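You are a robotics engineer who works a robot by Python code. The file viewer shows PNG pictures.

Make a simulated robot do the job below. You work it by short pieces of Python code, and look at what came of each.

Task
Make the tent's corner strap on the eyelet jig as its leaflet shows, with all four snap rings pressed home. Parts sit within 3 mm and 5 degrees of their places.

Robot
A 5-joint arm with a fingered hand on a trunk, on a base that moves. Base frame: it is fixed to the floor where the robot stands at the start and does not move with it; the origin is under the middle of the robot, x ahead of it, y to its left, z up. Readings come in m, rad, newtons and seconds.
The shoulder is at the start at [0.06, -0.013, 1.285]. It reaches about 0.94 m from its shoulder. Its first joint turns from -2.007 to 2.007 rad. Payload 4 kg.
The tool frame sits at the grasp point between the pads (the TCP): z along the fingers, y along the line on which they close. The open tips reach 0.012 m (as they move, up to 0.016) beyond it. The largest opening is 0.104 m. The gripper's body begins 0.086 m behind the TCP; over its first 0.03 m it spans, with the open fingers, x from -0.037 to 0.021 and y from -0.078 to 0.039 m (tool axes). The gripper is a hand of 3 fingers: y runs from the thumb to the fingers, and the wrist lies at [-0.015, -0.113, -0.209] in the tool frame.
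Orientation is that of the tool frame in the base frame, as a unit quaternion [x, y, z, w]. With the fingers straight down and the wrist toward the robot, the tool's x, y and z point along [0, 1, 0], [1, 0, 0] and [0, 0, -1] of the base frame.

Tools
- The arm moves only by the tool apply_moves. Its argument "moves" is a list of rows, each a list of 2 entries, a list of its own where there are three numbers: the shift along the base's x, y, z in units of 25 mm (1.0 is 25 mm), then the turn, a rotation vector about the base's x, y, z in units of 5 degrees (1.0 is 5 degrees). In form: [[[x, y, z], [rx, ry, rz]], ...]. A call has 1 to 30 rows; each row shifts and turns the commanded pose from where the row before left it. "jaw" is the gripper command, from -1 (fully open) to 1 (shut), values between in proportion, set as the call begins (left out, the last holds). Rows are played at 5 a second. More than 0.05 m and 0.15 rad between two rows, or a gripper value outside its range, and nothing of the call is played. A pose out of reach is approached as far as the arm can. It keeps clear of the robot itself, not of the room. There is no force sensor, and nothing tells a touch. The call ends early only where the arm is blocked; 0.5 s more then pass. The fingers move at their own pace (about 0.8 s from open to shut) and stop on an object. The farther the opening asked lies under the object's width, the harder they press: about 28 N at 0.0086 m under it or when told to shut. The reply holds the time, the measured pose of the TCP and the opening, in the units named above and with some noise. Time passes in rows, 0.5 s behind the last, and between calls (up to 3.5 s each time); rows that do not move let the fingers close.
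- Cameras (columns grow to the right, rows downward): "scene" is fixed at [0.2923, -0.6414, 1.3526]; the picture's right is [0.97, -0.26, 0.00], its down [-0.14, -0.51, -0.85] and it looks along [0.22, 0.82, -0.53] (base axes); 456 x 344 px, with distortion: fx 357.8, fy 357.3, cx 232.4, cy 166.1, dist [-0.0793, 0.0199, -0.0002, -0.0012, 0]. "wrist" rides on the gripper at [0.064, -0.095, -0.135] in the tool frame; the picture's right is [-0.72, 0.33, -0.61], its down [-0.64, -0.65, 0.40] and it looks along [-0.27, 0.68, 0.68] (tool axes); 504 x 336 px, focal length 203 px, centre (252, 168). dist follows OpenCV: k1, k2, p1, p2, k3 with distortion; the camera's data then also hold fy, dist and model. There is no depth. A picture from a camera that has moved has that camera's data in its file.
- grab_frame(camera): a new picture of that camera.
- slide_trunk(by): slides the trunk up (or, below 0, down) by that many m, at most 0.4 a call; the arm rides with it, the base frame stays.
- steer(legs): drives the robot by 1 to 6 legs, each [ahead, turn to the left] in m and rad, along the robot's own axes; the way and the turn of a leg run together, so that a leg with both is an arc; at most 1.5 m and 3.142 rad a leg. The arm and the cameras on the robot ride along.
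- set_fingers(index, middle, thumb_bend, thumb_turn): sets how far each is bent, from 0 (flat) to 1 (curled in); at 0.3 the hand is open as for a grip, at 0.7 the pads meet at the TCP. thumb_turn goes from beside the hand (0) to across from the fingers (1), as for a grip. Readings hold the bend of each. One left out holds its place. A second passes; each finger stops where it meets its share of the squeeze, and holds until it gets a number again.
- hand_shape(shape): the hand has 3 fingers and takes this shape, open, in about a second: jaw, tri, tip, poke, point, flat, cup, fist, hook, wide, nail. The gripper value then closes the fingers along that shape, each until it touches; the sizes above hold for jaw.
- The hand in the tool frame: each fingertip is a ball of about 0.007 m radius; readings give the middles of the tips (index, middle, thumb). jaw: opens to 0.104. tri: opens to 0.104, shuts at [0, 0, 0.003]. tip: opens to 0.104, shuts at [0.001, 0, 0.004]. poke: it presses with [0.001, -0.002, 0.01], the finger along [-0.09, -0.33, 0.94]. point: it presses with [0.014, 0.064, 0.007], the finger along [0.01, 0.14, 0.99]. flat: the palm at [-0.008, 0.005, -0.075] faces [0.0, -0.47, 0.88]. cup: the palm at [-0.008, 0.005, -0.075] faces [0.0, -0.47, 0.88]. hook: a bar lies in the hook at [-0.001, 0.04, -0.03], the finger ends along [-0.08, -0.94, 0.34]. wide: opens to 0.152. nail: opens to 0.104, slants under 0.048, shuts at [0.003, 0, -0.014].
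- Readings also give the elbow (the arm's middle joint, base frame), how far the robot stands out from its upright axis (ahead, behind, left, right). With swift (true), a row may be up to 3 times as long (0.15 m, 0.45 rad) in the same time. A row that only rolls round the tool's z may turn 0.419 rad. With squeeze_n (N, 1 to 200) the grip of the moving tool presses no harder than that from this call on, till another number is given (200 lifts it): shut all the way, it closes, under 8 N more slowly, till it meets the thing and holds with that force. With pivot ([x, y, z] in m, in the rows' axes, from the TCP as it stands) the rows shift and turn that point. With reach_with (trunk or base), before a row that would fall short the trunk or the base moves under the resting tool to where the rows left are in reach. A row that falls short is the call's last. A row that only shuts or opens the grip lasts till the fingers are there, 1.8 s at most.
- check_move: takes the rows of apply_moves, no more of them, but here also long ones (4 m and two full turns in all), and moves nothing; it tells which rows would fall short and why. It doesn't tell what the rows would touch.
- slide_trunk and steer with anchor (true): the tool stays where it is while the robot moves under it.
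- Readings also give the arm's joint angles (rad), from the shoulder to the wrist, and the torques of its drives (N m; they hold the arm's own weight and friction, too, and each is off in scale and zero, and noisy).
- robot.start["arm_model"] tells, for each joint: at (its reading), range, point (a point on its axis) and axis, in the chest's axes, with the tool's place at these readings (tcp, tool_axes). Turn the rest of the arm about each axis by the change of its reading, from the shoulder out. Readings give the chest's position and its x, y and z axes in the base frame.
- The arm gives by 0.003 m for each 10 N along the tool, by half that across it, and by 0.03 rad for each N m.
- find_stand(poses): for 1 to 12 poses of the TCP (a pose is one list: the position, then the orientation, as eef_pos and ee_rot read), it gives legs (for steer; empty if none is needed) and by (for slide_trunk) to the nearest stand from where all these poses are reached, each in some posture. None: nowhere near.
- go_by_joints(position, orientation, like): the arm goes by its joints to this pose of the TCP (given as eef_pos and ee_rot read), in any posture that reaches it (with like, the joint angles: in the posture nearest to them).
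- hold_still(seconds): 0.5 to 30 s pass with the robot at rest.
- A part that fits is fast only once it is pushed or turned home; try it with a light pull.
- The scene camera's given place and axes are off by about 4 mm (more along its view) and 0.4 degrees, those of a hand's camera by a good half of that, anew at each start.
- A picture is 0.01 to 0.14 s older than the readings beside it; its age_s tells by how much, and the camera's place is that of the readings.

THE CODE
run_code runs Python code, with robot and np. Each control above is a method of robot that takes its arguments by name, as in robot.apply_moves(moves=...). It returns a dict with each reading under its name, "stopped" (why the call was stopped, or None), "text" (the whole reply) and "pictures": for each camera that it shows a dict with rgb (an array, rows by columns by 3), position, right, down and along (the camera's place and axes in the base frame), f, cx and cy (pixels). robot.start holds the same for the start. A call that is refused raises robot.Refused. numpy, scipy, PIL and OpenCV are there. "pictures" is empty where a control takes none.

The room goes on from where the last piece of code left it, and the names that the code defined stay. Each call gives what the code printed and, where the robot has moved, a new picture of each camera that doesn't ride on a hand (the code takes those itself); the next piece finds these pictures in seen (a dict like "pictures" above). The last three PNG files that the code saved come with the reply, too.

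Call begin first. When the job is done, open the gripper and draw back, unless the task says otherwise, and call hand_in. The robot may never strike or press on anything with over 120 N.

Request:
begin()

```text
The code runs in /workdir/runs/start0.
clock: 0.0
eef_pos: [0.3503, 0.0272, 0.6147]
ee_rot: [0.613, 0.629, 0.381, 0.29]
opening: 0.1036
shape: jaw
bend: [0.3, 0.3, 0.3, 0.97]
fingertips: [[0.0057, 0.0586, 0.0026], [-0.0108, 0.0588, 0.0039], [0.0, -0.0583, 0.0014]]
joint angles: [-0.073, 2.588, 0.0, 0.918, 0.0, -2.007, 0.103]
joint torques: [-0.1, -6.55, -0.26, 0.93, -0.01, -1.04, 0.1]
elbow: [0.2074, 0.0008, 0.9769]
trunk travel left (down, up): [-0.798, 0.192]
robot x, y, heading: [0.0009, -0.0117, 0.0]
stands out: [0.396, 0.286, 0.326, 0.326]
chest position: [0.0001, -0.0124, 1.2851]
chest axes: [[1.0, -0.0003, 0.0], [0.0003, 1.0, -0.0001], [0.0, 0.0001, 1.0]]
at 0 s; pictures: scene
```

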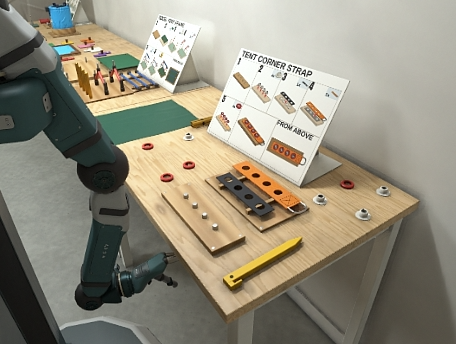

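```python
from PIL import Image
import cv2, json
s=robot.start
for k,v in s.items():
    if k not in('pictures','text'): print(k,v)
p=s['pictures']
for c in p:
    print(c,{k:v for k,v in p[c].items() if k!='rgb'})
im=Image.fromarray(p['scene']['rgb'])
im.resize((456*3,344*3),Image.LANCZOS).save('a.png')
im.crop((200,40,360,200)).resize((1280,1280),Image.LANCZOS).save('b.png')
```

```text
stopped None
clock 0.0
eef_pos [0.3503, 0.0272, 0.6147]
ee_rot [0.613, 0.629, 0.381, 0.29]
opening 0.1036
shape jaw
bend [0.3, 0.3, 0.3, 0.97]
fingertips [[0.0057, 0.0586, 0.0026], [-0.0108, 0.0588, 0.0039], [0.0, -0.0583, 0.0014]]
joint angles [-0.073, 2.588, 0.0, 0.918, 0.0, -2.007, 0.103]
joint torques [-0.1, -6.55, -0.26, 0.93, -0.01, -1.04, 0.1]
elbow [0.2074, 0.0008, 0.9769]
trunk travel left (down, up) [-0.798, 0.192]
robot x, y, heading [0.0009, -0.0117, 0.0]
stands out [0.396, 0.286, 0.326, 0.326]
chest position [0.0001, -0.0124, 1.2851]
chest axes [[1.0, -0.0003, 0.0], [0.0003, 1.0, -0.0001], [0.0, 0.0001, 1.0]]
arm_model {'at': [-0.074, 2.58885, 0.0, 0.91839, 0.0, -2.00765, 0.10263], 'range': [[-1.95477, 1.95477], [-0.31416, 2.70526], [0.0, 0.0], [0.03491, 2.56563], [0.0, 0.0], [-2.00713, 2.00713], [-3.00197, 3.00197]], 'point': [[0.06, -0.0001, -0.0999], [0.06, -0.0001, 0.0001], [0.1133, 0.0038, -0.0866], [0.206, 0.0107, -0.3084], [0.2003, 0.0103, -0.4277], [0.1143, 0.004, -0.6529], [0.184, 0.0091, -0.648]], 'axis': [[0.0, 0.0001, -1.0], [-0.0739, 0.9973, 0.0001], [0.0, 0.0, 0.0], [-0.0739, 0.9973, 0.0001], [0.0, 0.0, 0.0], [-0.0739, 0.9973, 0.0001], [0.9947, 0.0737, 0.0712]], 'slides': [False, False, False, False, False, False, False], 'tcp': [0.3495, 0.0401, -0.6696], 'tool_axes': [[-0.0808, 0.9915, 0.1023], [0.5483, -0.0416, 0.8353], [0.8324, 0.1236, -0.5402]]}
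scene {'position': array([ 0.2923, -0.6414,  1.3526]), 'right': array([ 0.9668, -0.2556,  0.    ]), 'down': array([-0.1354, -0.5124, -0.848 ]), 'along': array([ 0.2167,  0.8198, -0.53  ]), 'f': 357.8, 'cx': 232.4, 'cy': 166.1, 'fy': 357.3, 'dist': array([-0.0793,  0.0199, -0.0002, -0.0012,  0.    ]), 'model': 'radial', 'age_s': 0.107}
wrist {'position': array([0.1785, 0.0788, 0.6165]), 'right': array([-0.2733, -0.8029,  0.5299]), 'down': array([ 0.0294, -0.5576, -0.8297]), 'along': array([ 0.9615, -0.2111,  0.1759]), 'f': 203.0, 'cx': 252.0, 'cy': 168.0, 'age_s': 0.114}
at 0 s; pictures: a.png, b.png
```

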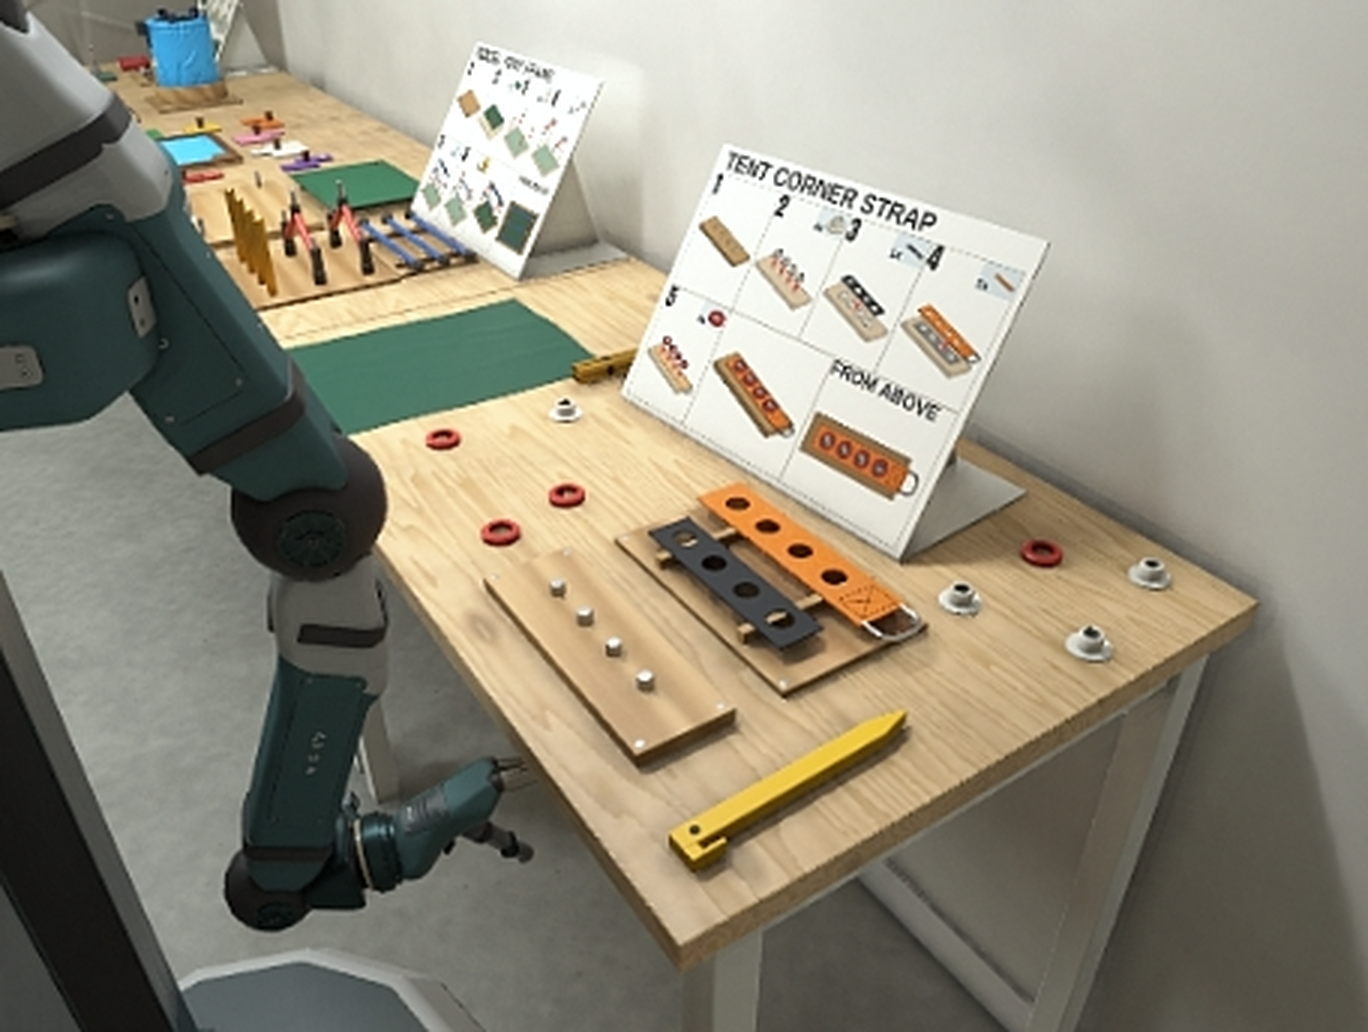

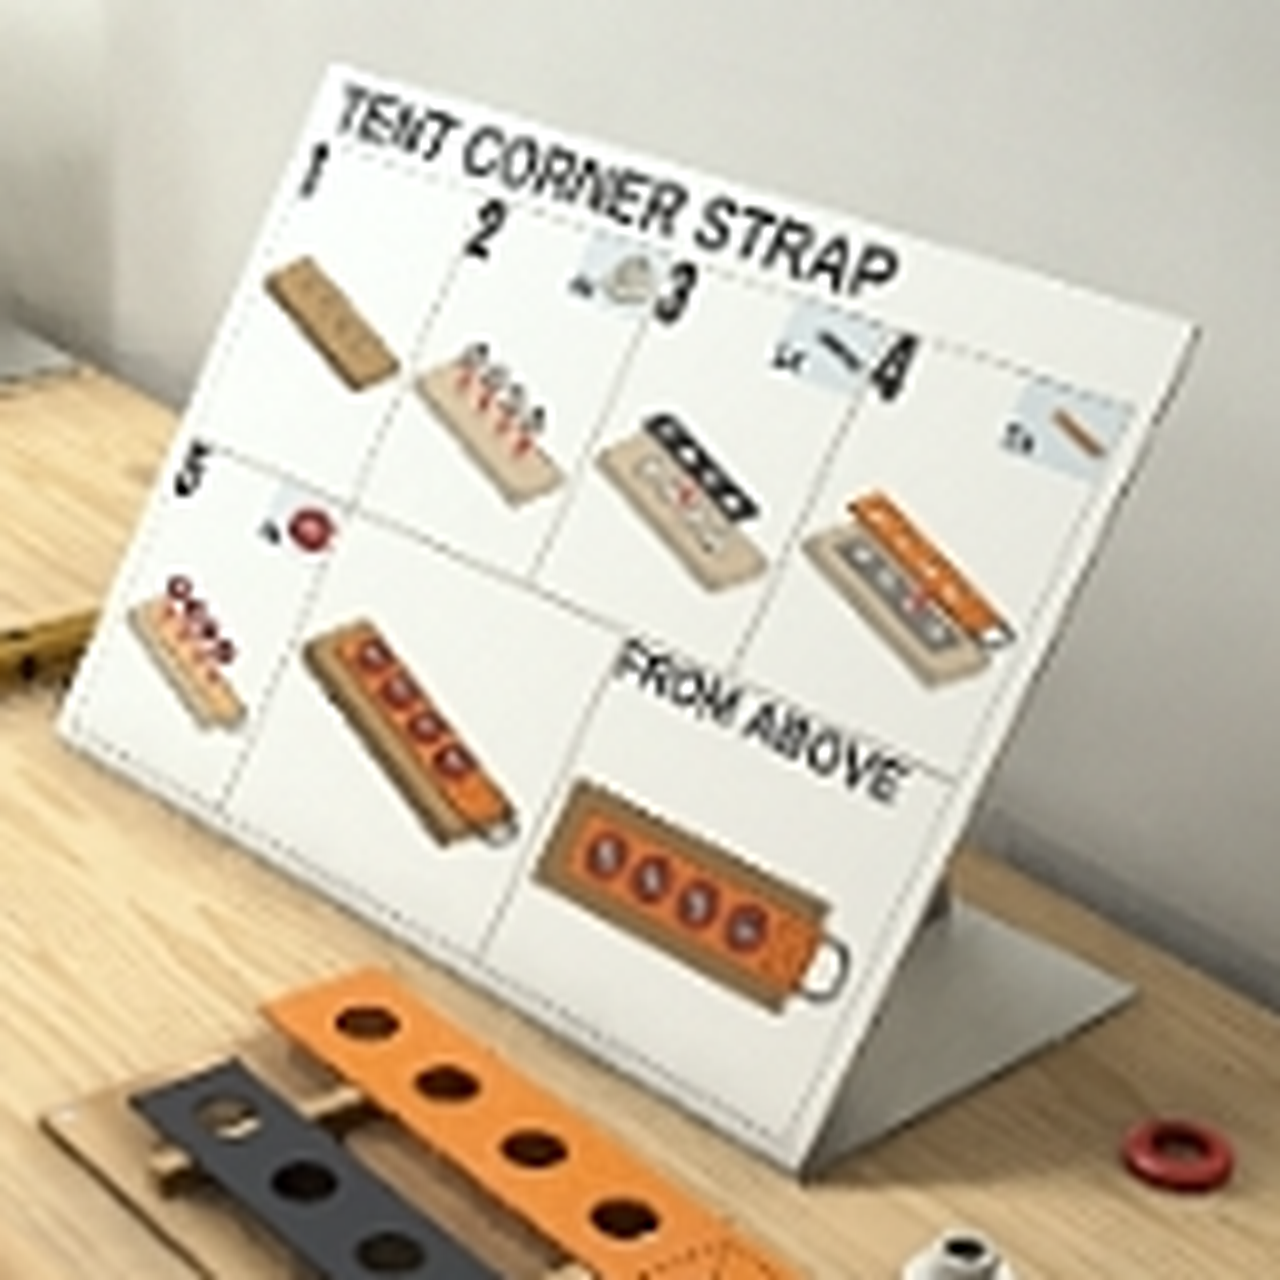

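```python
import time
from scipy.spatial.transform import Rotation as Rot
from scipy.optimize import least_squares
np.set_printoptions(precision=4,suppress=True,linewidth=160)
def ray(c,u,v):
    K=np.array([[c['f'],0,c['cx']],[0,c.get('fy',c['f']),c['cy']],[0,0,1.]])
    d=c.get('dist',None)
    if d is not None:
        x,y=cv2.undistortPoints(np.array([[[u,v]]],float),K,np.array(d,float))[0,0]
    else:
        x,y=(u-c['cx'])/c['f'],(v-c['cy'])/c['f']
    r=np.array(c['along'])+x*np.array(c['right'])+y*np.array(c['down'])
    return r/np.linalg.norm(r)
def onz(c,u,v,z):
    r=ray(c,u,v);p=np.array(c['position']);return p+r*(z-p[2])/r[2]
def proj(c,P):
    P=np.atleast_2d(P)-np.array(c['position'])
    z=P@np.array(c['along']);x=P@np.array(c['right'])/z;y=P@np.array(c['down'])/z
    d=c.get('dist',None)
    if d is not None:
        r2=x*x+y*y;k=1+d[0]*r2+d[1]*r2**2+d[4]*r2**3
        x,y=x*k+2*d[2]*x*y+d[3]*(r2+2*x*x),y*k+d[2]*(r2+2*y*y)+2*d[3]*x*y
    return np.stack([c['cx']+c['f']*x,c['cy']+c.get('fy',c['f'])*y],-1)
def save(rgb,name,box=None,s=3):
    im=Image.fromarray(rgb)
    if box: im=im.crop(box)
    im.resize((int(im.width*s),int(im.height*s)),Image.LANCZOS).save(name)
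sc=robot.start['pictures']['scene']
for z in (0.72,0.76,0.8,0.85):
    print(z,[onz(sc,u,v,z)[:2] for u,v in [(226,316),(419,201),(118,146),(186,196),(215,226),(246,167),(278,192)]])
save(robot.start['pictures']['wrist']['rgb'],'a.png',s=2)
print(robot.start['text'])
print([a for a in dir(robot) if not a.startswith('_')])
```

```text
0.72 [array([ 0.393 , -0.2108]), array([1.0327, 0.0089]), array([0.1782, 0.5808]), array([0.3763, 0.2111]), array([0.4304, 0.0605]), array([0.5932, 0.3201]), array([0.6456, 0.1605])]
0.76 [array([ 0.3866, -0.238 ]), array([ 0.9859, -0.0322]), array([0.1854, 0.5035]), array([0.371 , 0.1572]), array([0.4217, 0.0161]), array([0.5742, 0.2593]), array([0.6232, 0.1098])]
0.8 [array([ 0.3802, -0.2652]), array([ 0.9391, -0.0734]), array([0.1926, 0.4262]), array([0.3657, 0.1033]), array([ 0.413 , -0.0283]), array([0.5551, 0.1985]), array([0.6009, 0.0591])]
0.85 [array([ 0.3723, -0.2993]), array([ 0.8805, -0.1248]), array([0.2016, 0.3296]), array([0.359 , 0.0359]), array([ 0.4021, -0.0838]), array([0.5314, 0.1225]), array([ 0.573 , -0.0043])]
clock: 0.0
eef_pos: [0.3503, 0.0272, 0.6147]
ee_rot: [0.613, 0.629, 0.381, 0.29]
opening: 0.1036
shape: jaw
bend: [0.3, 0.3, 0.3, 0.97]
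fingertips: [[0.0057, 0.0586, 0.0026], [-0.0108, 0.0588, 0.0039], [0.0, -0.0583, 0.0014]]
joint angles: [-0.073, 2.588, 0.0, 0.918, 0.0, -2.007, 0.103]
joint torques: [-0.1, -6.55, -0.26, 0.93, -0.01, -1.04, 0.1]
elbow: [0.2074, 0.0008, 0.9769]
trunk travel left (down, up): [-0.798, 0.192]
robot x, y, heading: [0.0009, -0.0117, 0.0]
stands out: [0.396, 0.286, 0.326, 0.326]
chest position: [0.0001, -0.0124, 1.2851]
chest axes: [[1.0, -0.0003, 0.0], [0.0003, 1.0, -0.0001], [0.0, 0.0001, 1.0]]
['Refused', 'start']
at 0 s; pictures: a.png
```

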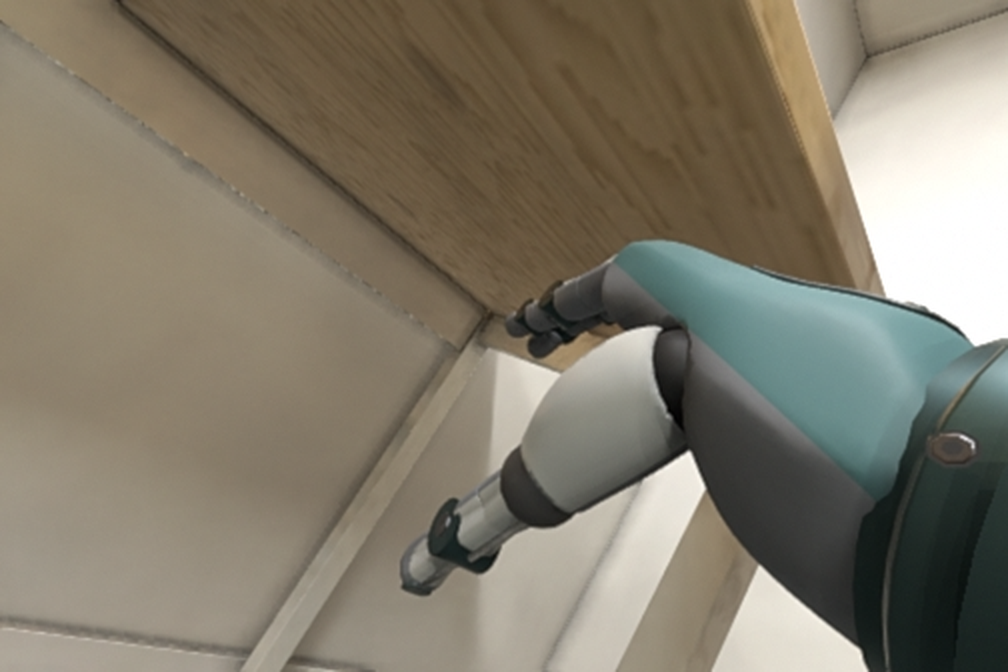

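```python
AM=robot.start['arm_model']
at=np.array(AM['at']);PT=np.array(AM['point']);AX=np.array(AM['axis']);RG=np.array(AM['range'])
def orth(M):
    U,_,Vt=np.linalg.svd(M);return U@Vt
def fk(q,cp=np.zeros(3),cR=np.eye(3),full=False):
    R=np.eye(3);t=np.zeros(3);pts=[]
    for i in range(7):
        pts.append(cR@(R@PT[i]+t)+cp)
        n=np.linalg.norm(AX[i])
        if n<0.5: continue
        Ri=Rot.from_rotvec(AX[i]/n*(q[i]-at[i])).as_matrix()
        t=t+R@(PT[i]-Ri@PT[i]);R=R@Ri
    p=cR@(R@np.array(AM['tcp'])+t)+cp;M=cR@R@orth(np.array(AM['tool_axes']).T)
    return (p,M,pts) if full else (p,M)
ST={'r':robot.start}
def upd(r):
    ST['r']=r
    if r.get('stopped'): print('STOPPED:',r['stopped'])
    return r
def pose(r=None):
    r=r or ST['r'];return np.array(r['eef_pos']),Rot.from_quat(r['ee_rot']).as_matrix()
def chest(r=None):
    r=r or ST['r'];return np.array(r['chest position']),orth(np.array(r['chest axes']).T)
def show(r=None):
    r=r or ST['r'];p,R=pose(r)
    print('t',r['clock'],'p',p,'z',R[:,2],'y',R[:,1],'open',r['opening'],'q',r['joint angles'],'base',r['robot x, y, heading'],'chz',r['chest position'][2])
print(fk(robot.start['joint angles'],*chest()),pose())
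r=upd(robot.steer(legs=[[-0.25,0]]))
print(r['text'])
```

```text
(array([0.3503, 0.0273, 0.6157]), array([[-0.0796,  0.5477,  0.8329],
       [ 0.9915, -0.0425,  0.1227],
       [ 0.1026,  0.8356, -0.5397]])) (array([0.3503, 0.0272, 0.6147]), array([[-0.0809,  0.5498,  0.8314],
       [ 0.9915, -0.0412,  0.1237],
       [ 0.1022,  0.8343, -0.5418]]))
clock: 2.1
eef_pos: [0.1004, 0.0249, 0.6155]
ee_rot: [0.615, 0.625, 0.38, 0.292]
opening: 0.1036
shape: jaw
bend: [0.3, 0.3, 0.3, 0.97]
fingertips: [[0.0057, 0.0586, 0.0026], [-0.0108, 0.0588, 0.0039], [0.0, -0.0583, 0.0014]]
joint angles: [-0.073, 2.588, 0.0, 0.918, 0.0, -2.007, 0.103]
joint torques: [-0.06, -6.61, -0.27, 1.08, -0.02, -1.07, 0.08]
elbow: [-0.0422, -0.0024, 0.9799]
trunk travel left (down, up): [-0.798, 0.192]
robot x, y, heading: [-0.2451, -0.0093, -0.011]
stands out: [0.396, 0.286, 0.326, 0.326]
chest position: [-0.2482, -0.0116, 1.2863]
chest axes: [[1.0, -0.009, 0.0007], [0.009, 1.0, -0.0001], [-0.0007, 0.0001, 1.0]]
at 2 s; pictures: scene
```

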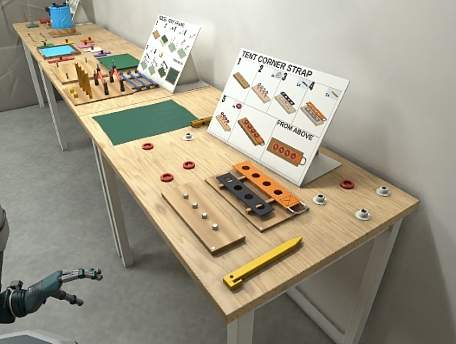

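```python
def grab(cam,n=1):
    fr=[];ps=[]
    for i in range(n):
        r=robot.grab_frame(camera=cam);c=r['pictures'][cam];fr.append(c['rgb'].astype(float));ps.append(c)
    c=dict(ps[-1]);c['rgb']=np.clip(np.mean(fr,0)+.5,0,255).astype(np.uint8)
    for k in('position','right','down','along'): c[k]=np.mean([p[k] for p in ps],0)
    return c
r=robot.grab_frame(camera='scene');print(r.keys(),r['text'])
S0=grab('scene',8)
save(S0['rgb'],'a.png',(130,120,420,330),5)
def Rdown(yaw):
    c,s=np.cos(yaw),np.sin(yaw)
    return np.array([[-s,c,0],[c,s,0],[0,0,-1.]]).T
ACT=[0,1,3,5,6]
def ik(p,z,q0=None,ch=None,y=None,wy=0.0):
    ch=ch or chest();q0=np.array(ST['r']['joint angles'] if q0 is None else q0,float)
    def f(x):
        q=np.zeros(7);q[ACT]=x;pp,M=fk(q,*ch)
        e=[(pp-p)*10,M[:,2]-z]
        if y is not None: e.append(wy*(M[:,1]-y))
        return np.concatenate(e)
    lo,hi=RG[ACT,0]-1e-3,RG[ACT,1]+1e-3
    s=least_squares(f,np.clip(q0[ACT],lo+1e-4,hi-1e-4),bounds=(lo,hi))
    q=np.zeros(7);q[ACT]=s.x;return q,np.linalg.norm(s.fun)
q,e=ik(np.array([0.18,0.0,0.95]),np.array([0,0,-1.]));print(q,e,fk(q,*chest(),True))
q0=np.array(ST['r']['joint angles'])
for t in np.linspace(0,1,8): print(fk(q0+(q-q0)*t,*chest())[0])
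```

```text
dict_keys(['stopped', 'text', 'taken', 'pictures']) taken
[-0.0013  0.7253  0.      2.5172  0.     -0.7459 -0.0001] 5.248198219328569e-15 (array([ 0.18, -0.  ,  0.95]), array([[ 0.0078,  1.    ,  0.    ],
       [ 1.    , -0.0078,  0.    ],
       [ 0.    ,  0.    , -1.    ]]), [array([-0.1881, -0.0123,  1.1864]), array([-0.1882, -0.0122,  1.2864]), array([-0.1207, -0.0128,  1.3627]), array([ 0.0648, -0.0143,  1.5158]), array([ 0.0905, -0.0144,  1.3992]), array([ 0.0664, -0.0142,  1.1593]), array([ 0.1085, -0.0146,  1.1033])])
[0.1028 0.0251 0.6171]
[0.1873 0.0261 0.6296]
[0.2515 0.0245 0.6618]
[0.2912 0.0208 0.7097]
[0.3039 0.0157 0.7681]
[0.2888 0.01   0.8315]
[0.2466 0.0045 0.894 ]
[ 0.18 -0.    0.95]
at 2 s; pictures: a.png
```

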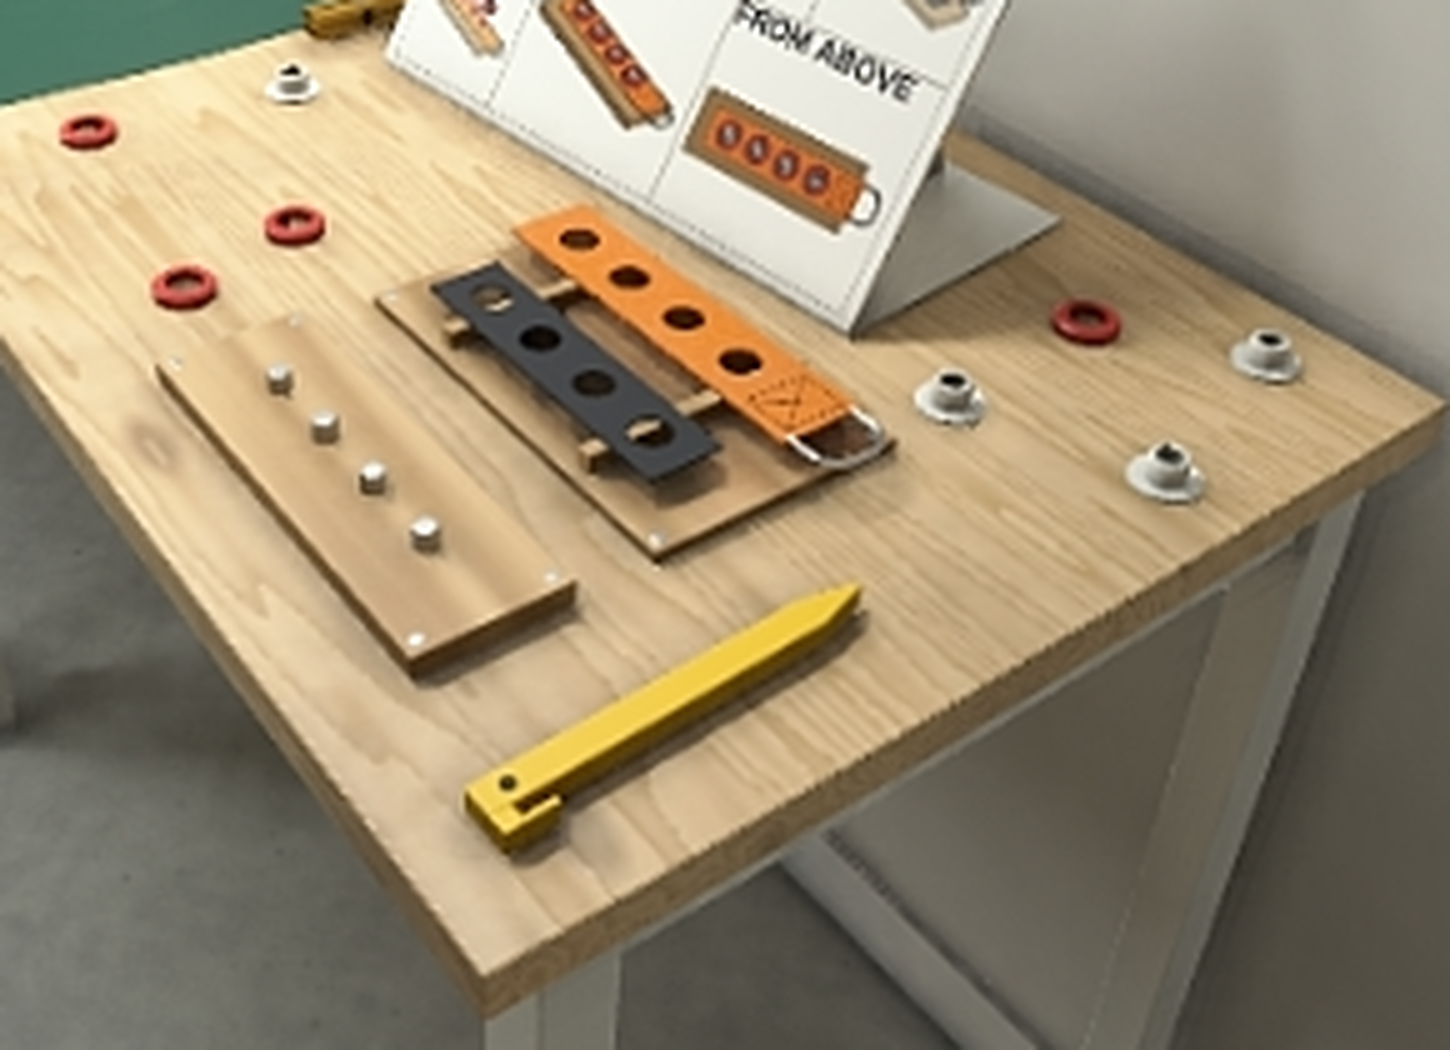

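```python
def rows_from(poses,p0,R0):
    rows=[]
    for p,R in poses:
        rows.append([((p-p0)/0.025).tolist(),(Rot.from_matrix(R@R0.T).as_rotvec()/np.radians(5)).tolist()])
        p0,R0=p,R
    return rows
def plan(p1,z1,step=0.025,astep=0.1,n=None):
    p0,R0=pose();z0=R0[:,2];z1=np.array(z1,float);z1/=np.linalg.norm(z1);p1=np.array(p1,float)
    ang=np.arccos(np.clip(z0@z1,-1,1))
    n=n or max(1,int(np.ceil(max(np.linalg.norm(p1-p0)/step,ang/astep))))
    q=np.array(ST['r']['joint angles']);out=[];emax=0
    for t in np.linspace(0,1,n+1)[1:]:
        z=z0+(z1-z0)*t;z/=np.linalg.norm(z);p=p0+(p1-p0)*t
        q,e=ik(p,z,q);emax=max(emax,e);out.append((p,fk(q,*chest())[1]))
    return rows_from(out,p0,R0),emax,q
r=upd(robot.slide_trunk(by=0.15));show()
rows,e,q=plan([0.17,0,1.05],[0,0,-1]);print(len(rows),e,q)
print(robot.check_move(moves=rows)['text'])
```

```text
t 4.4 p [0.1029 0.026  0.7632] z [ 0.8324  0.1179 -0.5415] y [ 0.5493 -0.0461  0.8344] open 0.1036 q [-0.075, 2.587, 0.0, 0.922, 0.0, -2.009, 0.103] base [-0.2449, -0.0093, -0.011] chz 1.4337
12 0.07213252298142528 [-0.0017  0.9092  0.      2.4686  0.     -0.8822  0.0001]
would fall short: row 1, 2, 3, 4, 5, 6, 7, 8, 10, 12 (row 1: joint 4 at its end (1 is at the shoulder); short by 0.023 m and 0.122 rad; another posture of the arm reaches the last pose; with reach_with the robot looks for a place from which the rows are in reach)
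fingertips at the last pose, as now bent (base frame): [[0.227, 0.005, 1.049], [0.228, -0.012, 1.048], [0.11, -0.001, 1.05]]
at 4 s; pictures: scene
```

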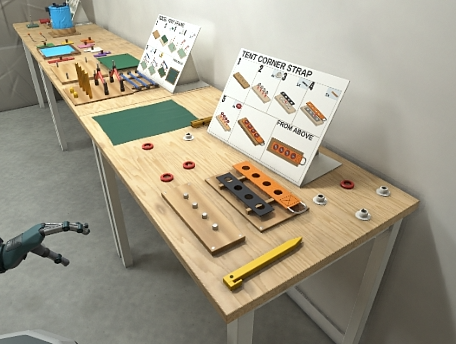

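```python
def jplan(qs,step=0.03,astep=0.1):
    q0=np.array(ST['r']['joint angles'],float);ch=chest();out=[]
    pf,Rf=fk(q0,*ch)
    for q1 in qs:
        ts=np.linspace(0,1,50);P=[fk(q0+(q1-q0)*t,*ch) for t in ts]
        L=max(np.linalg.norm(P[i+1][0]-P[i][0]) for i in range(49))*49
        A=max(np.linalg.norm(Rot.from_matrix(P[i+1][1]@P[i][1].T).as_rotvec()) for i in range(49))*49
        n=max(1,int(np.ceil(max(L/step,A/astep))))
        out+=[fk(q0+(q1-q0)*t,*ch) for t in np.linspace(0,1,n+1)[1:]]
        q0=q1
    return rows_from(out,pf,Rf),out
D=np.array([0,0,-1.])
q1,e1=ik(np.array([0.10,0.0,0.76]),D);q2,e2=ik(np.array([0.15,0.0,0.92]),D,q1);q3,e3=ik(np.array([0.2,0.0,1.03]),D,q2)
print(q1,e1,q2,e2,q3,e3)
rows,out=jplan([q1,q2,q3]);print(len(rows));print(np.array([o[0] for o in out]))
print(robot.check_move(moves=rows)['text'])
```

```text
[-0.0001  1.8712  0.      1.7758  0.     -1.1514  0.0001] 9.08603271537614e-10 [-0.0013  1.365   0.      2.2122  0.     -1.0816  0.0001] 1.162981654995514e-14 [-0.0023  0.9698  0.      2.3524  0.     -0.8266  0.0001] 2.5230361711014592e-15
22
[[ 0.1151  0.0238  0.7542]
 [ 0.1257  0.0219  0.7457]
 [ 0.1335  0.0198  0.7389]
 [ 0.1386  0.0175  0.734 ]
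 [ 0.141   0.015   0.7311]
 [ 0.1406  0.0125  0.7303]
 [ 0.1376  0.0098  0.7317]
 [ 0.132   0.0072  0.7353]
 [ 0.1238  0.0047  0.7412]
 [ 0.1131  0.0023  0.7494]
 [ 0.1    -0.      0.76  ]
 [ 0.1142 -0.0001  0.7853]
 [ 0.1261 -0.0001  0.8114]
 [ 0.1357 -0.0001  0.8381]
 [ 0.1429 -0.0001  0.8652]
 [ 0.1476 -0.0001  0.8926]
 [ 0.15   -0.      0.92  ]
 [ 0.1637 -0.      0.9413]
 [ 0.1755 -0.0001  0.963 ]
 [ 0.1855 -0.      0.9852]
 [ 0.1937 -0.      1.0076]
 [ 0.2     0.      1.03  ]]
every row is in reach
fingertips at the last pose, as now bent (base frame): [[0.258, 0.006, 1.028], [0.259, -0.011, 1.027], [0.141, 0.001, 1.029]]
at 4 s; pictures: scene
```

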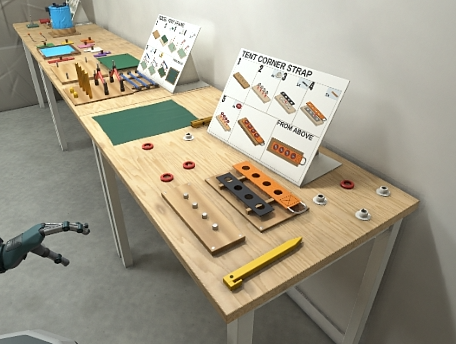

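```python
r=upd(robot.apply_moves(moves=rows));show();print(r['text'])
W=grab('wrist',2);save(W['rgb'],'a.png',s=2.5);print({k:v for k,v in W.items() if k!='rgb'})
```

```text
t 9.1 p [0.1977 0.0016 1.032 ] z [ 0.0014  0.0014 -1.    ] y [ 1.     -0.0085  0.0014] open 0.1038 q [-0.003, 0.963, 0.0, 2.36, 0.0, -0.829, 0.003] base [-0.2449, -0.0093, -0.011] chz 1.4343
clock: 9.1
eef_pos: [0.1977, 0.0016, 1.032]
ee_rot: [0.71, 0.704, 0.001, 0.0]
opening: 0.1038
shape: jaw
bend: [0.3, 0.3, 0.3, 0.97]
fingertips: [[0.0057, 0.0586, 0.0026], [-0.0108, 0.0588, 0.0039], [0.0, -0.0583, 0.0014]]
joint angles: [-0.003, 0.963, 0.0, 2.36, 0.0, -0.829, 0.003]
joint torques: [-0.27, -14.36, -0.19, -0.27, -0.03, -0.63, 0.09]
elbow: [0.111, -0.0131, 1.5967]
joints allow a turn about the tool's z of: [0.0, 0.0]
trunk travel left (down, up): [-0.948, 0.042]
robot x, y, heading: [-0.2449, -0.0093, -0.011]
stands out: [0.522, 0.286, 0.326, 0.326]
chest position: [-0.2471, -0.0117, 1.4343]
chest axes: [[1.0, -0.0087, 0.0003], [0.0087, 1.0, -0.0001], [-0.0003, 0.0001, 1.0]]
{'position': array([0.1028, 0.0658, 1.168 ]), 'right': array([ 0.3185, -0.7237,  0.6122]), 'down': array([-0.6575, -0.6339, -0.4074]), 'along': array([ 0.6828, -0.2728, -0.6777]), 'f': 203.0, 'cx': 252.0, 'cy': 168.0, 'age_s': 0.113}
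at 9 s; pictures: scene, a.png
```

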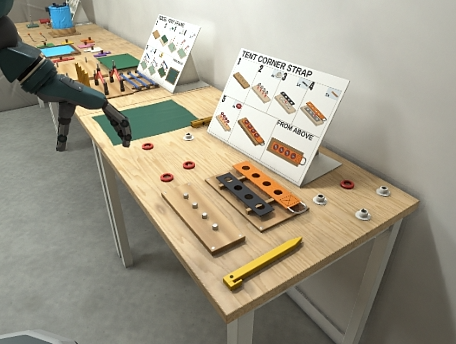

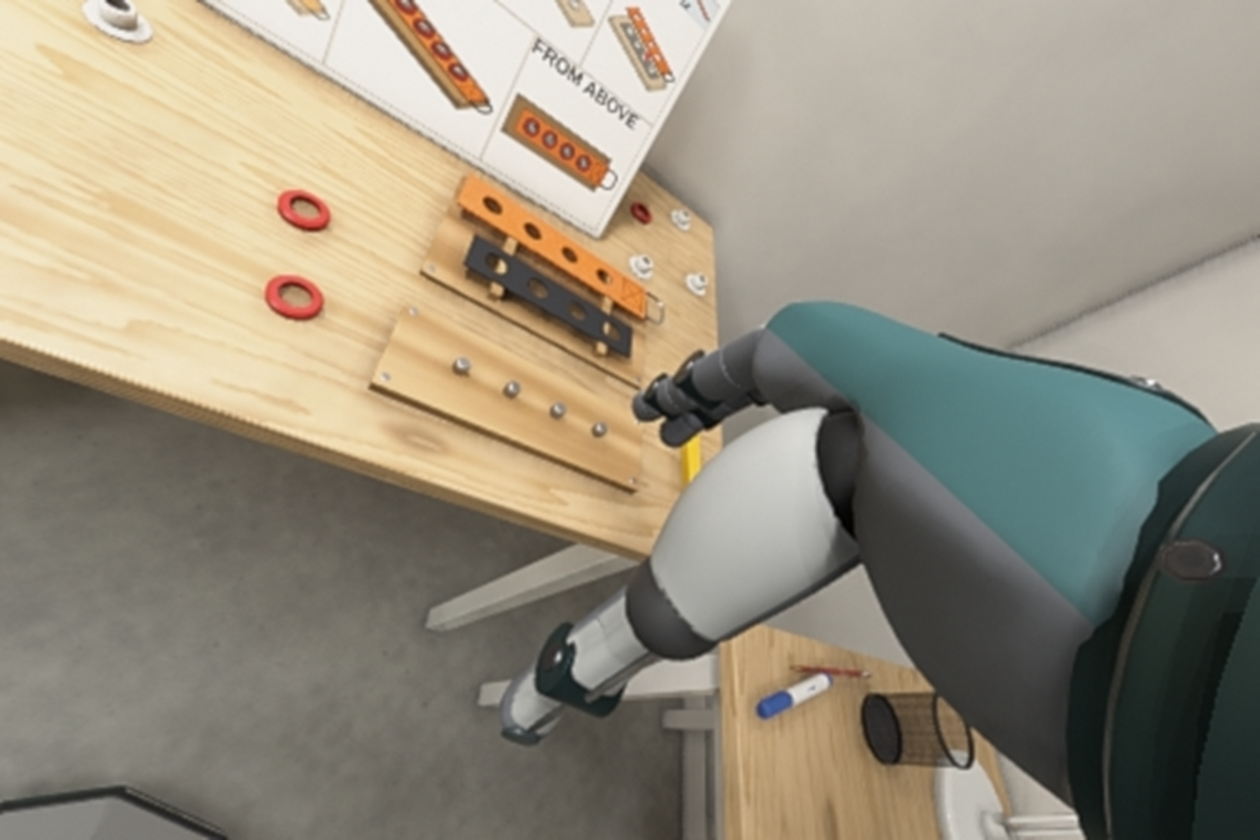

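```python
def tri(obs):
    A=np.zeros((3,3));b=np.zeros(3)
    for c,u,v in obs:
        d=ray(c,u,v);M=np.eye(3)-np.outer(d,d);A+=M;b+=M@np.array(c['position'])
    P=np.linalg.solve(A,b)
    return P,[np.round(proj(c,P)[0]-[u,v],1) for c,u,v in obs]
def sp(u,v,box=(130,120),s=5): return box[0]+u/s-.5,box[1]+v/s-.5
for n,a,b in [('peg1',(461,363),(279,374)),('peg2',(512,386),(324,422)),('peg3',(557,407),(372,473)),('peg4',(599,427),(425,528)),('ringA',(294,296),(184,284)),('ringB',(303,209),(295,224)),('scr',(386,377),(176,362)),('scr',(412,312),(295,321)),('scr',(633,482),(415,639)),('or1',(492,205),(580,239)),('or4',(604,274),(739,360)),('bk1',(495,262),(491,296)),('bk4',(612,335),(651,431)),('eyeL',(115,8),(292,71)),('ringR',(641,212),(1086,318))]:
    print(n,*tri([(W,*sp(*a,(0,0),2.5)),(S0,*sp(*b))]))
```

```text
peg1 [0.365  0.0817 0.8251] [array([-0.7,  2. ]), array([ 1. , -1.3])]
peg2 [0.3805 0.039  0.8244] [array([-0.7,  2. ]), array([ 1.2, -1.4])]
peg3 [ 0.3957 -0.0033  0.8235] [array([-0.7,  1.9]), array([ 1.2, -1.5])]
peg4 [ 0.411  -0.0468  0.8231] [array([-0.6,  1.6]), array([ 1.1, -1.4])]
ringA [0.3282 0.1957 0.8114] [array([-0.7,  2. ]), array([ 0.8, -1.1])]
ringB [0.3969 0.246  0.8094] [array([-0.5,  1.8]), array([ 0.6, -1. ])]
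scr [0.3167 0.1133 0.8187] [array([-0.8,  2.1]), array([ 1.1, -1.2])]
scr [0.3806 0.1365 0.8171] [array([-0.6,  1.7]), array([ 0.8, -1.1])]
scr [ 0.3934 -0.1057  0.8151] [array([-0.4,  1.4]), array([ 1.2, -1.2])]
or1 [0.5442 0.1638 0.8254] [array([-0.4,  1.3]), array([ 0.5, -1.1])]
or4 [0.5903 0.0355 0.8255] [array([-0.6,  1.6]), array([ 0.8, -1.7])]
bk1 [0.483  0.1218 0.8255] [array([-0.5,  1.5]), array([ 0.7, -1.2])]
bk4 [ 0.5273 -0.0095  0.8236] [array([-0.2,  0.5]), array([ 0.3, -0.5])]
eyeL [0.4206 0.4142 0.8217] [array([-0.1,  1. ]), array([ 0.2, -0.4])]
ringR [0.7966 0.0465 0.805 ] [array([-0.3,  0.8]), array([ 0.4, -1. ])]
at 9 s; pictures: none, as the robot has not moved
```

```python
for z in(0.7,0.75,0.8):print(z,[onz(W,u/2.5,v/2.5,z) for u,v in[(722,640),(725,838),(765,627)]])
print('floor',[onz(W,u/2.5,v/2.5,0) for u,v in[(430,625),(480,700),(665,720),(125,790),(0,805),(225,835)]])
def play(rows,**kw):
    for i in range(0,len(rows),30):
        r=upd(robot.apply_moves(moves=rows[i:i+30],**kw))
        if r.get('stopped'): break
    return r
def jgo(q,**kw):
    rows,out=jplan([np.array(q,float)],**kw);return play(rows)
q=np.array(ST['r']['joint angles']);q[0]=0.9
jgo(q,step=0.04);show()
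W1=grab('wrist',2);save(W1['rgb'],'a.png',s=2)
q[0]=1.7
print(fk(q,*chest())[0])
```

```text
0.7 [array([ 0.3896, -0.3616,  0.7   ]), array([ 0.2074, -0.4187,  0.7   ]), array([ 0.446 , -0.4316,  0.7   ])]
0.75 [array([ 0.359 , -0.3159,  0.75  ]), array([ 0.1962, -0.367 ,  0.75  ]), array([ 0.4093, -0.3785,  0.75  ])]
0.8 [array([ 0.3283, -0.2702,  0.8   ]), array([ 0.1851, -0.3152,  0.8   ]), array([ 0.3726, -0.3254,  0.8   ])]
floor [array([ 0.4172, -0.1969,  0.    ]), array([ 0.3463, -0.3747,  0.    ]), array([ 0.5241, -0.8638,  0.    ]), array([0.0191, 0.0549, 0.    ]), array([-0.0385,  0.1626,  0.    ]), array([ 0.0179, -0.1006,  0.    ])]
t 11.6 p [ 0.0646 -0.3072  1.0328] z [ 0.007  -0.0018 -1.    ] y [ 0.6195 -0.785   0.0057] open 0.1038 q [0.892, 0.963, 0.0, 2.356, 0.0, -0.827, 0.005] base [-0.2449, -0.0093, -0.011] chz 1.4344
[-0.2249 -0.3977  1.033 ]
at 12 s; pictures: scene, a.png
```

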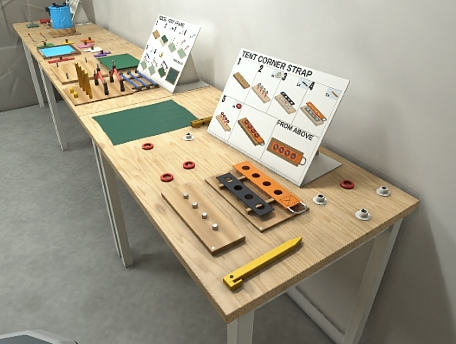

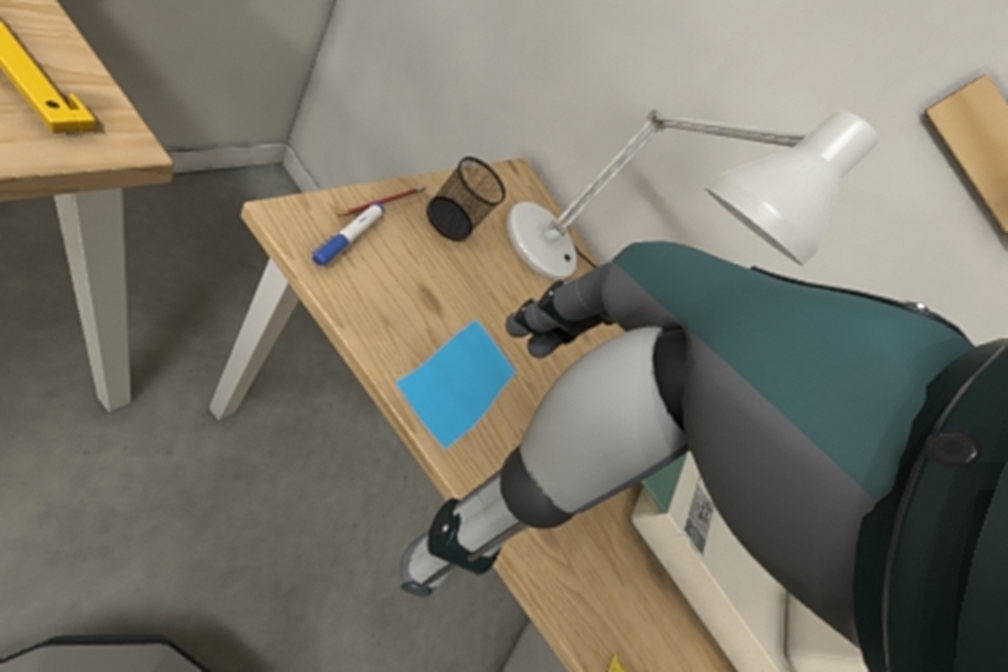

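```python
print('marker',tri([(W,765/2.5,710/2.5),(W1,320/2,257/2)]))
print('corner',tri([(W,722/2.5,622/2.5),(W1,245/2,204/2)]))
for z in (0.72,0.75): print([onz(W1,u/2,v/2,z) for u,v in[(245,204),(440,480),(565,670),(540,240),(640,520)]])
print('floor',[onz(W1,u/2,v/2,0) for u,v in[(115,410),(220,415),(50,640),(165,640),(205,670)]])
q=np.array(ST['r']['joint angles']);q[0]=-0.9
jgo(q,step=0.04);show()
W2=grab('wrist',2);save(W2['rgb'],'a.png',s=2)
```

```text
marker (array([ 0.3174, -0.3871,  0.7589]), [array([ 0., -0.]), array([0. , 0.1])])
corner (array([ 0.3962, -0.3312,  0.7323]), [array([ 1.5, -1.4]), array([-0.4,  2.7])])
[array([ 0.4137, -0.3374,  0.72  ]), array([ 0.0326, -0.4644,  0.72  ]), array([-0.2288, -0.5413,  0.72  ]), array([ 0.3934, -0.8728,  0.72  ]), array([-0.1618, -0.7987,  0.72  ])]
[array([ 0.3898, -0.3279,  0.75  ]), array([ 0.0342, -0.4464,  0.75  ]), array([-0.2097, -0.5181,  0.75  ]), array([ 0.3709, -0.8275,  0.75  ]), array([-0.1472, -0.7584,  0.75  ])]
floor [array([ 0.408 , -0.2053,  0.    ]), array([ 0.3483, -0.3838,  0.    ]), array([ 0.0206, -0.0772,  0.    ]), array([-0.0653, -0.2187,  0.    ]), array([-0.1502, -0.2672,  0.    ])]
t 16.1 p [0.0414 0.2957 1.0289] z [-0.0031  0.0032 -1.    ] y [0.6294 0.7771 0.0005] open 0.1038 q [-0.902, 0.974, 0.0, 2.358, 0.0, -0.836, 0.007] base [-0.2449, -0.0093, -0.011] chz 1.4338
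at 16 s; pictures: scene, a.png
```

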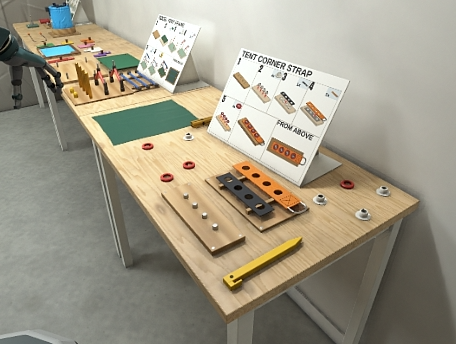

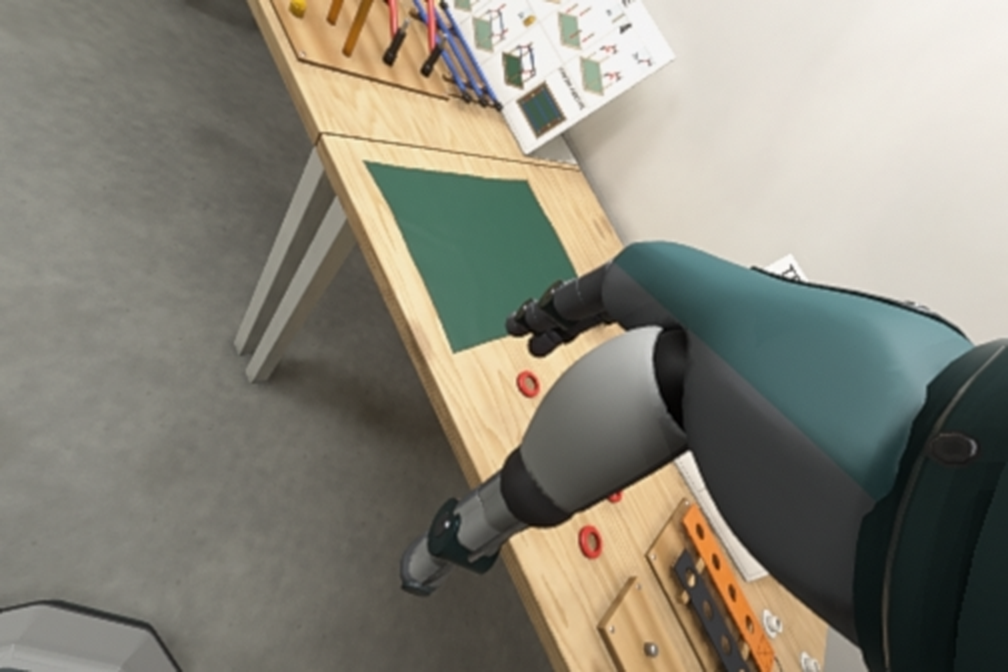

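```python
q=np.array(ST['r']['joint angles']);q[0]=1.7
jgo(q,step=0.04);show()
W3=grab('wrist',2);save(W3['rgb'],'a.png',s=2)
q[0]=-0.8
jgo(q,step=0.04);show()
```

```text
t 22.5 p [-0.2245 -0.3958  1.0319] z [ 0.0078 -0.0026 -1.    ] y [-0.1476 -0.989   0.0014] open 0.1038 q [1.7, 0.963, 0.0, 2.361, 0.0, -0.831, 0.01] base [-0.2449, -0.0093, -0.011] chz 1.4338
t 28.3 p [0.0729 0.2741 1.0298] z [-0.0063  0.0004 -1.    ] y [ 0.7061  0.7081 -0.0041] open 0.1038 q [-0.803, 0.969, 0.0, 2.356, 0.0, -0.827, 0.007] base [-0.2449, -0.0093, -0.011] chz 1.4338
at 28 s; pictures: scene, a.png
```

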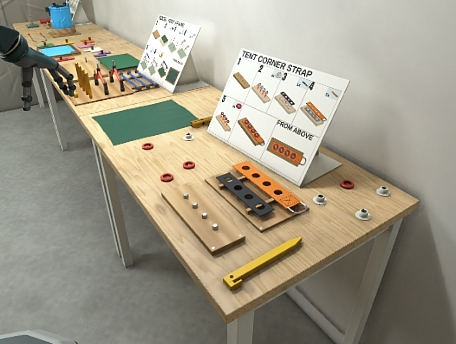

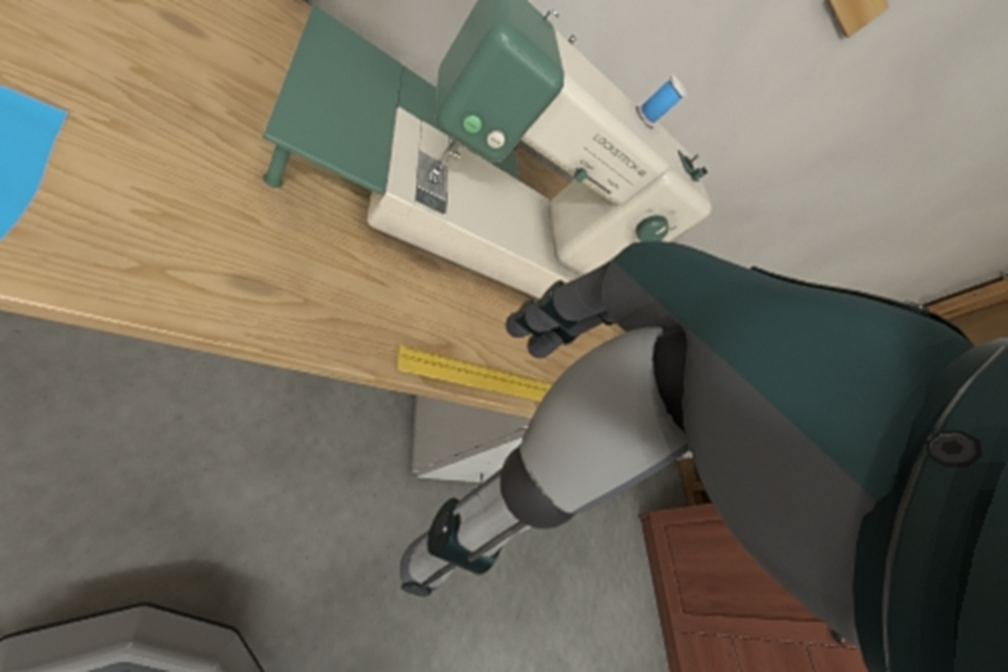

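```python
print(onz(W3,415/2,475/2,0),onz(W3,415/2,475/2,0.1))
def wrap(a): return (a+np.pi)%(2*np.pi)-np.pi
x,y,h=ST['r']['robot x, y, heading']
T=np.array([-0.083,-0.148]);a=np.arctan2(T[1]-y,T[0]-x);d=np.hypot(T[0]-x,T[1]-y)
r=upd(robot.steer(legs=[[0,wrap(a-h)],[d,0]]));show()
x,y,h=ST['r']['robot x, y, heading']
r=upd(robot.steer(legs=[[0,wrap(0.344-h)]]));show();print(r['text'])
```

```text
[-0.6133 -0.7269  0.    ] [-0.5736 -0.6915  0.1   ]
t 31.9 p [ 0.3374 -0.1355  1.03  ] z [-0.0043  0.0012 -1.    ] y [ 0.9965  0.0834 -0.0042] open 0.1038 q [-0.803, 0.969, 0.0, 2.356, 0.0, -0.826, 0.009] base [-0.0907, -0.1471, -0.714] chz 1.4334
t 35.1 p [0.1118 0.2299 1.0319] z [-0.0059  0.0013 -1.    ] y [ 0.4198  0.9076 -0.0013] open 0.1038 q [-0.803, 0.967, 0.0, 2.358, 0.0, -0.826, 0.009] base [-0.0867, -0.1478, 0.34] chz 1.4334
clock: 35.1
eef_pos: [0.1118, 0.2299, 1.0319]
ee_rot: [0.215, 0.977, 0.0, -0.003]
opening: 0.1038
shape: jaw
bend: [0.3, 0.3, 0.3, 0.97]
fingertips: [[0.0057, 0.0586, 0.0026], [-0.0108, 0.0588, 0.0039], [0.0, -0.0583, 0.0014]]
joint angles: [-0.803, 0.967, 0.0, 2.358, 0.0, -0.826, 0.009]
joint torques: [-0.43, -14.88, -0.26, 0.01, 0.01, -0.66, 0.12]
elbow: [0.0898, 0.1459, 1.5935]
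trunk travel left (down, up): [-0.947, 0.043]
robot x, y, heading: [-0.0867, -0.1478, 0.34]
stands out: [0.384, 0.286, 0.345, 0.326]
chest position: [-0.0891, -0.1472, 1.4334]
chest axes: [[0.9423, 0.3348, -0.0002], [-0.3348, 0.9423, 0.0], [0.0002, 0.0001, 1.0]]
at 35 s; pictures: scene
```

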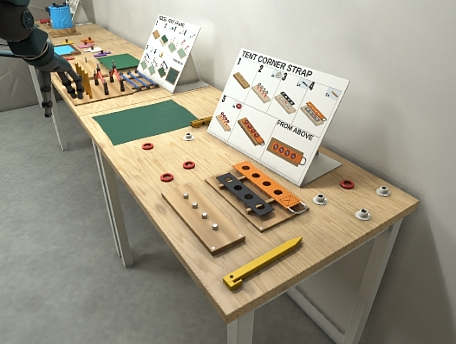

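```python
print('leaflet bottom',onz(S0,207,131,0.8),onz(S0,300,186,0.8))
print('FA',tri([(W,562/2.5,142/2.5),(S0,*sp(773,158))]))
def goto(p,z=D,step=0.025,**kw):
    rows,e,q=plan(p,z,step=step)
    if e>0.003: raise Exception('IK err %f %s'%(e,q))
    return play(rows,**kw)
def shoulder():
    cp,cR=chest();return cp+cR@np.array([0.06,0,0])
def zpitch(p,pitch):
    d=np.array(p)-shoulder();d[2]=0;d/=np.linalg.norm(d)
    return d*np.sin(pitch)+D*np.cos(pitch)
p=np.array([0.42,0.17,1.0]);z=zpitch(p,0.3)
q,e=ik(p,z);print(q,e)
rows,out=jplan([q]);print(np.array([o[0] for o in out]))
play(rows);show()
L1=grab('wrist',4);save(L1['rgb'],'a.png',s=3)
```

```text
leaflet bottom [0.4919 0.4577 0.8   ] [0.6679 0.0694 0.8   ]
FA (array([0.6542, 0.1588, 0.8665]), [array([-0.7,  2. ]), array([ 0.6, -1.8])])
[-0.2109  1.2034  0.      1.9288  0.     -0.9362  0.0138] 8.457894488941176e-14
[[0.1367 0.2352 1.027 ]
 [0.1614 0.2384 1.0237]
 [0.1866 0.24   1.0206]
 [0.2123 0.2397 1.0176]
 [0.2384 0.2376 1.0149]
 [0.2648 0.2336 1.0122]
 [0.2912 0.2278 1.0098]
 [0.3176 0.22   1.0075]
 [0.3438 0.2103 1.0054]
 [0.3697 0.1988 1.0034]
 [0.3951 0.1853 1.0016]
 [0.42   0.17   1.    ]]
t 38.0 p [0.4188 0.1705 1.0019] z [ 0.2472  0.1603 -0.9556] y [0.8189 0.4926 0.2945] open 0.1038 q [-0.213, 1.201, 0.0, 1.93, 0.0, -0.934, 0.014] base [-0.0867, -0.1478, 0.339] chz 1.4334
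at 38 s; pictures: scene, a.png
```

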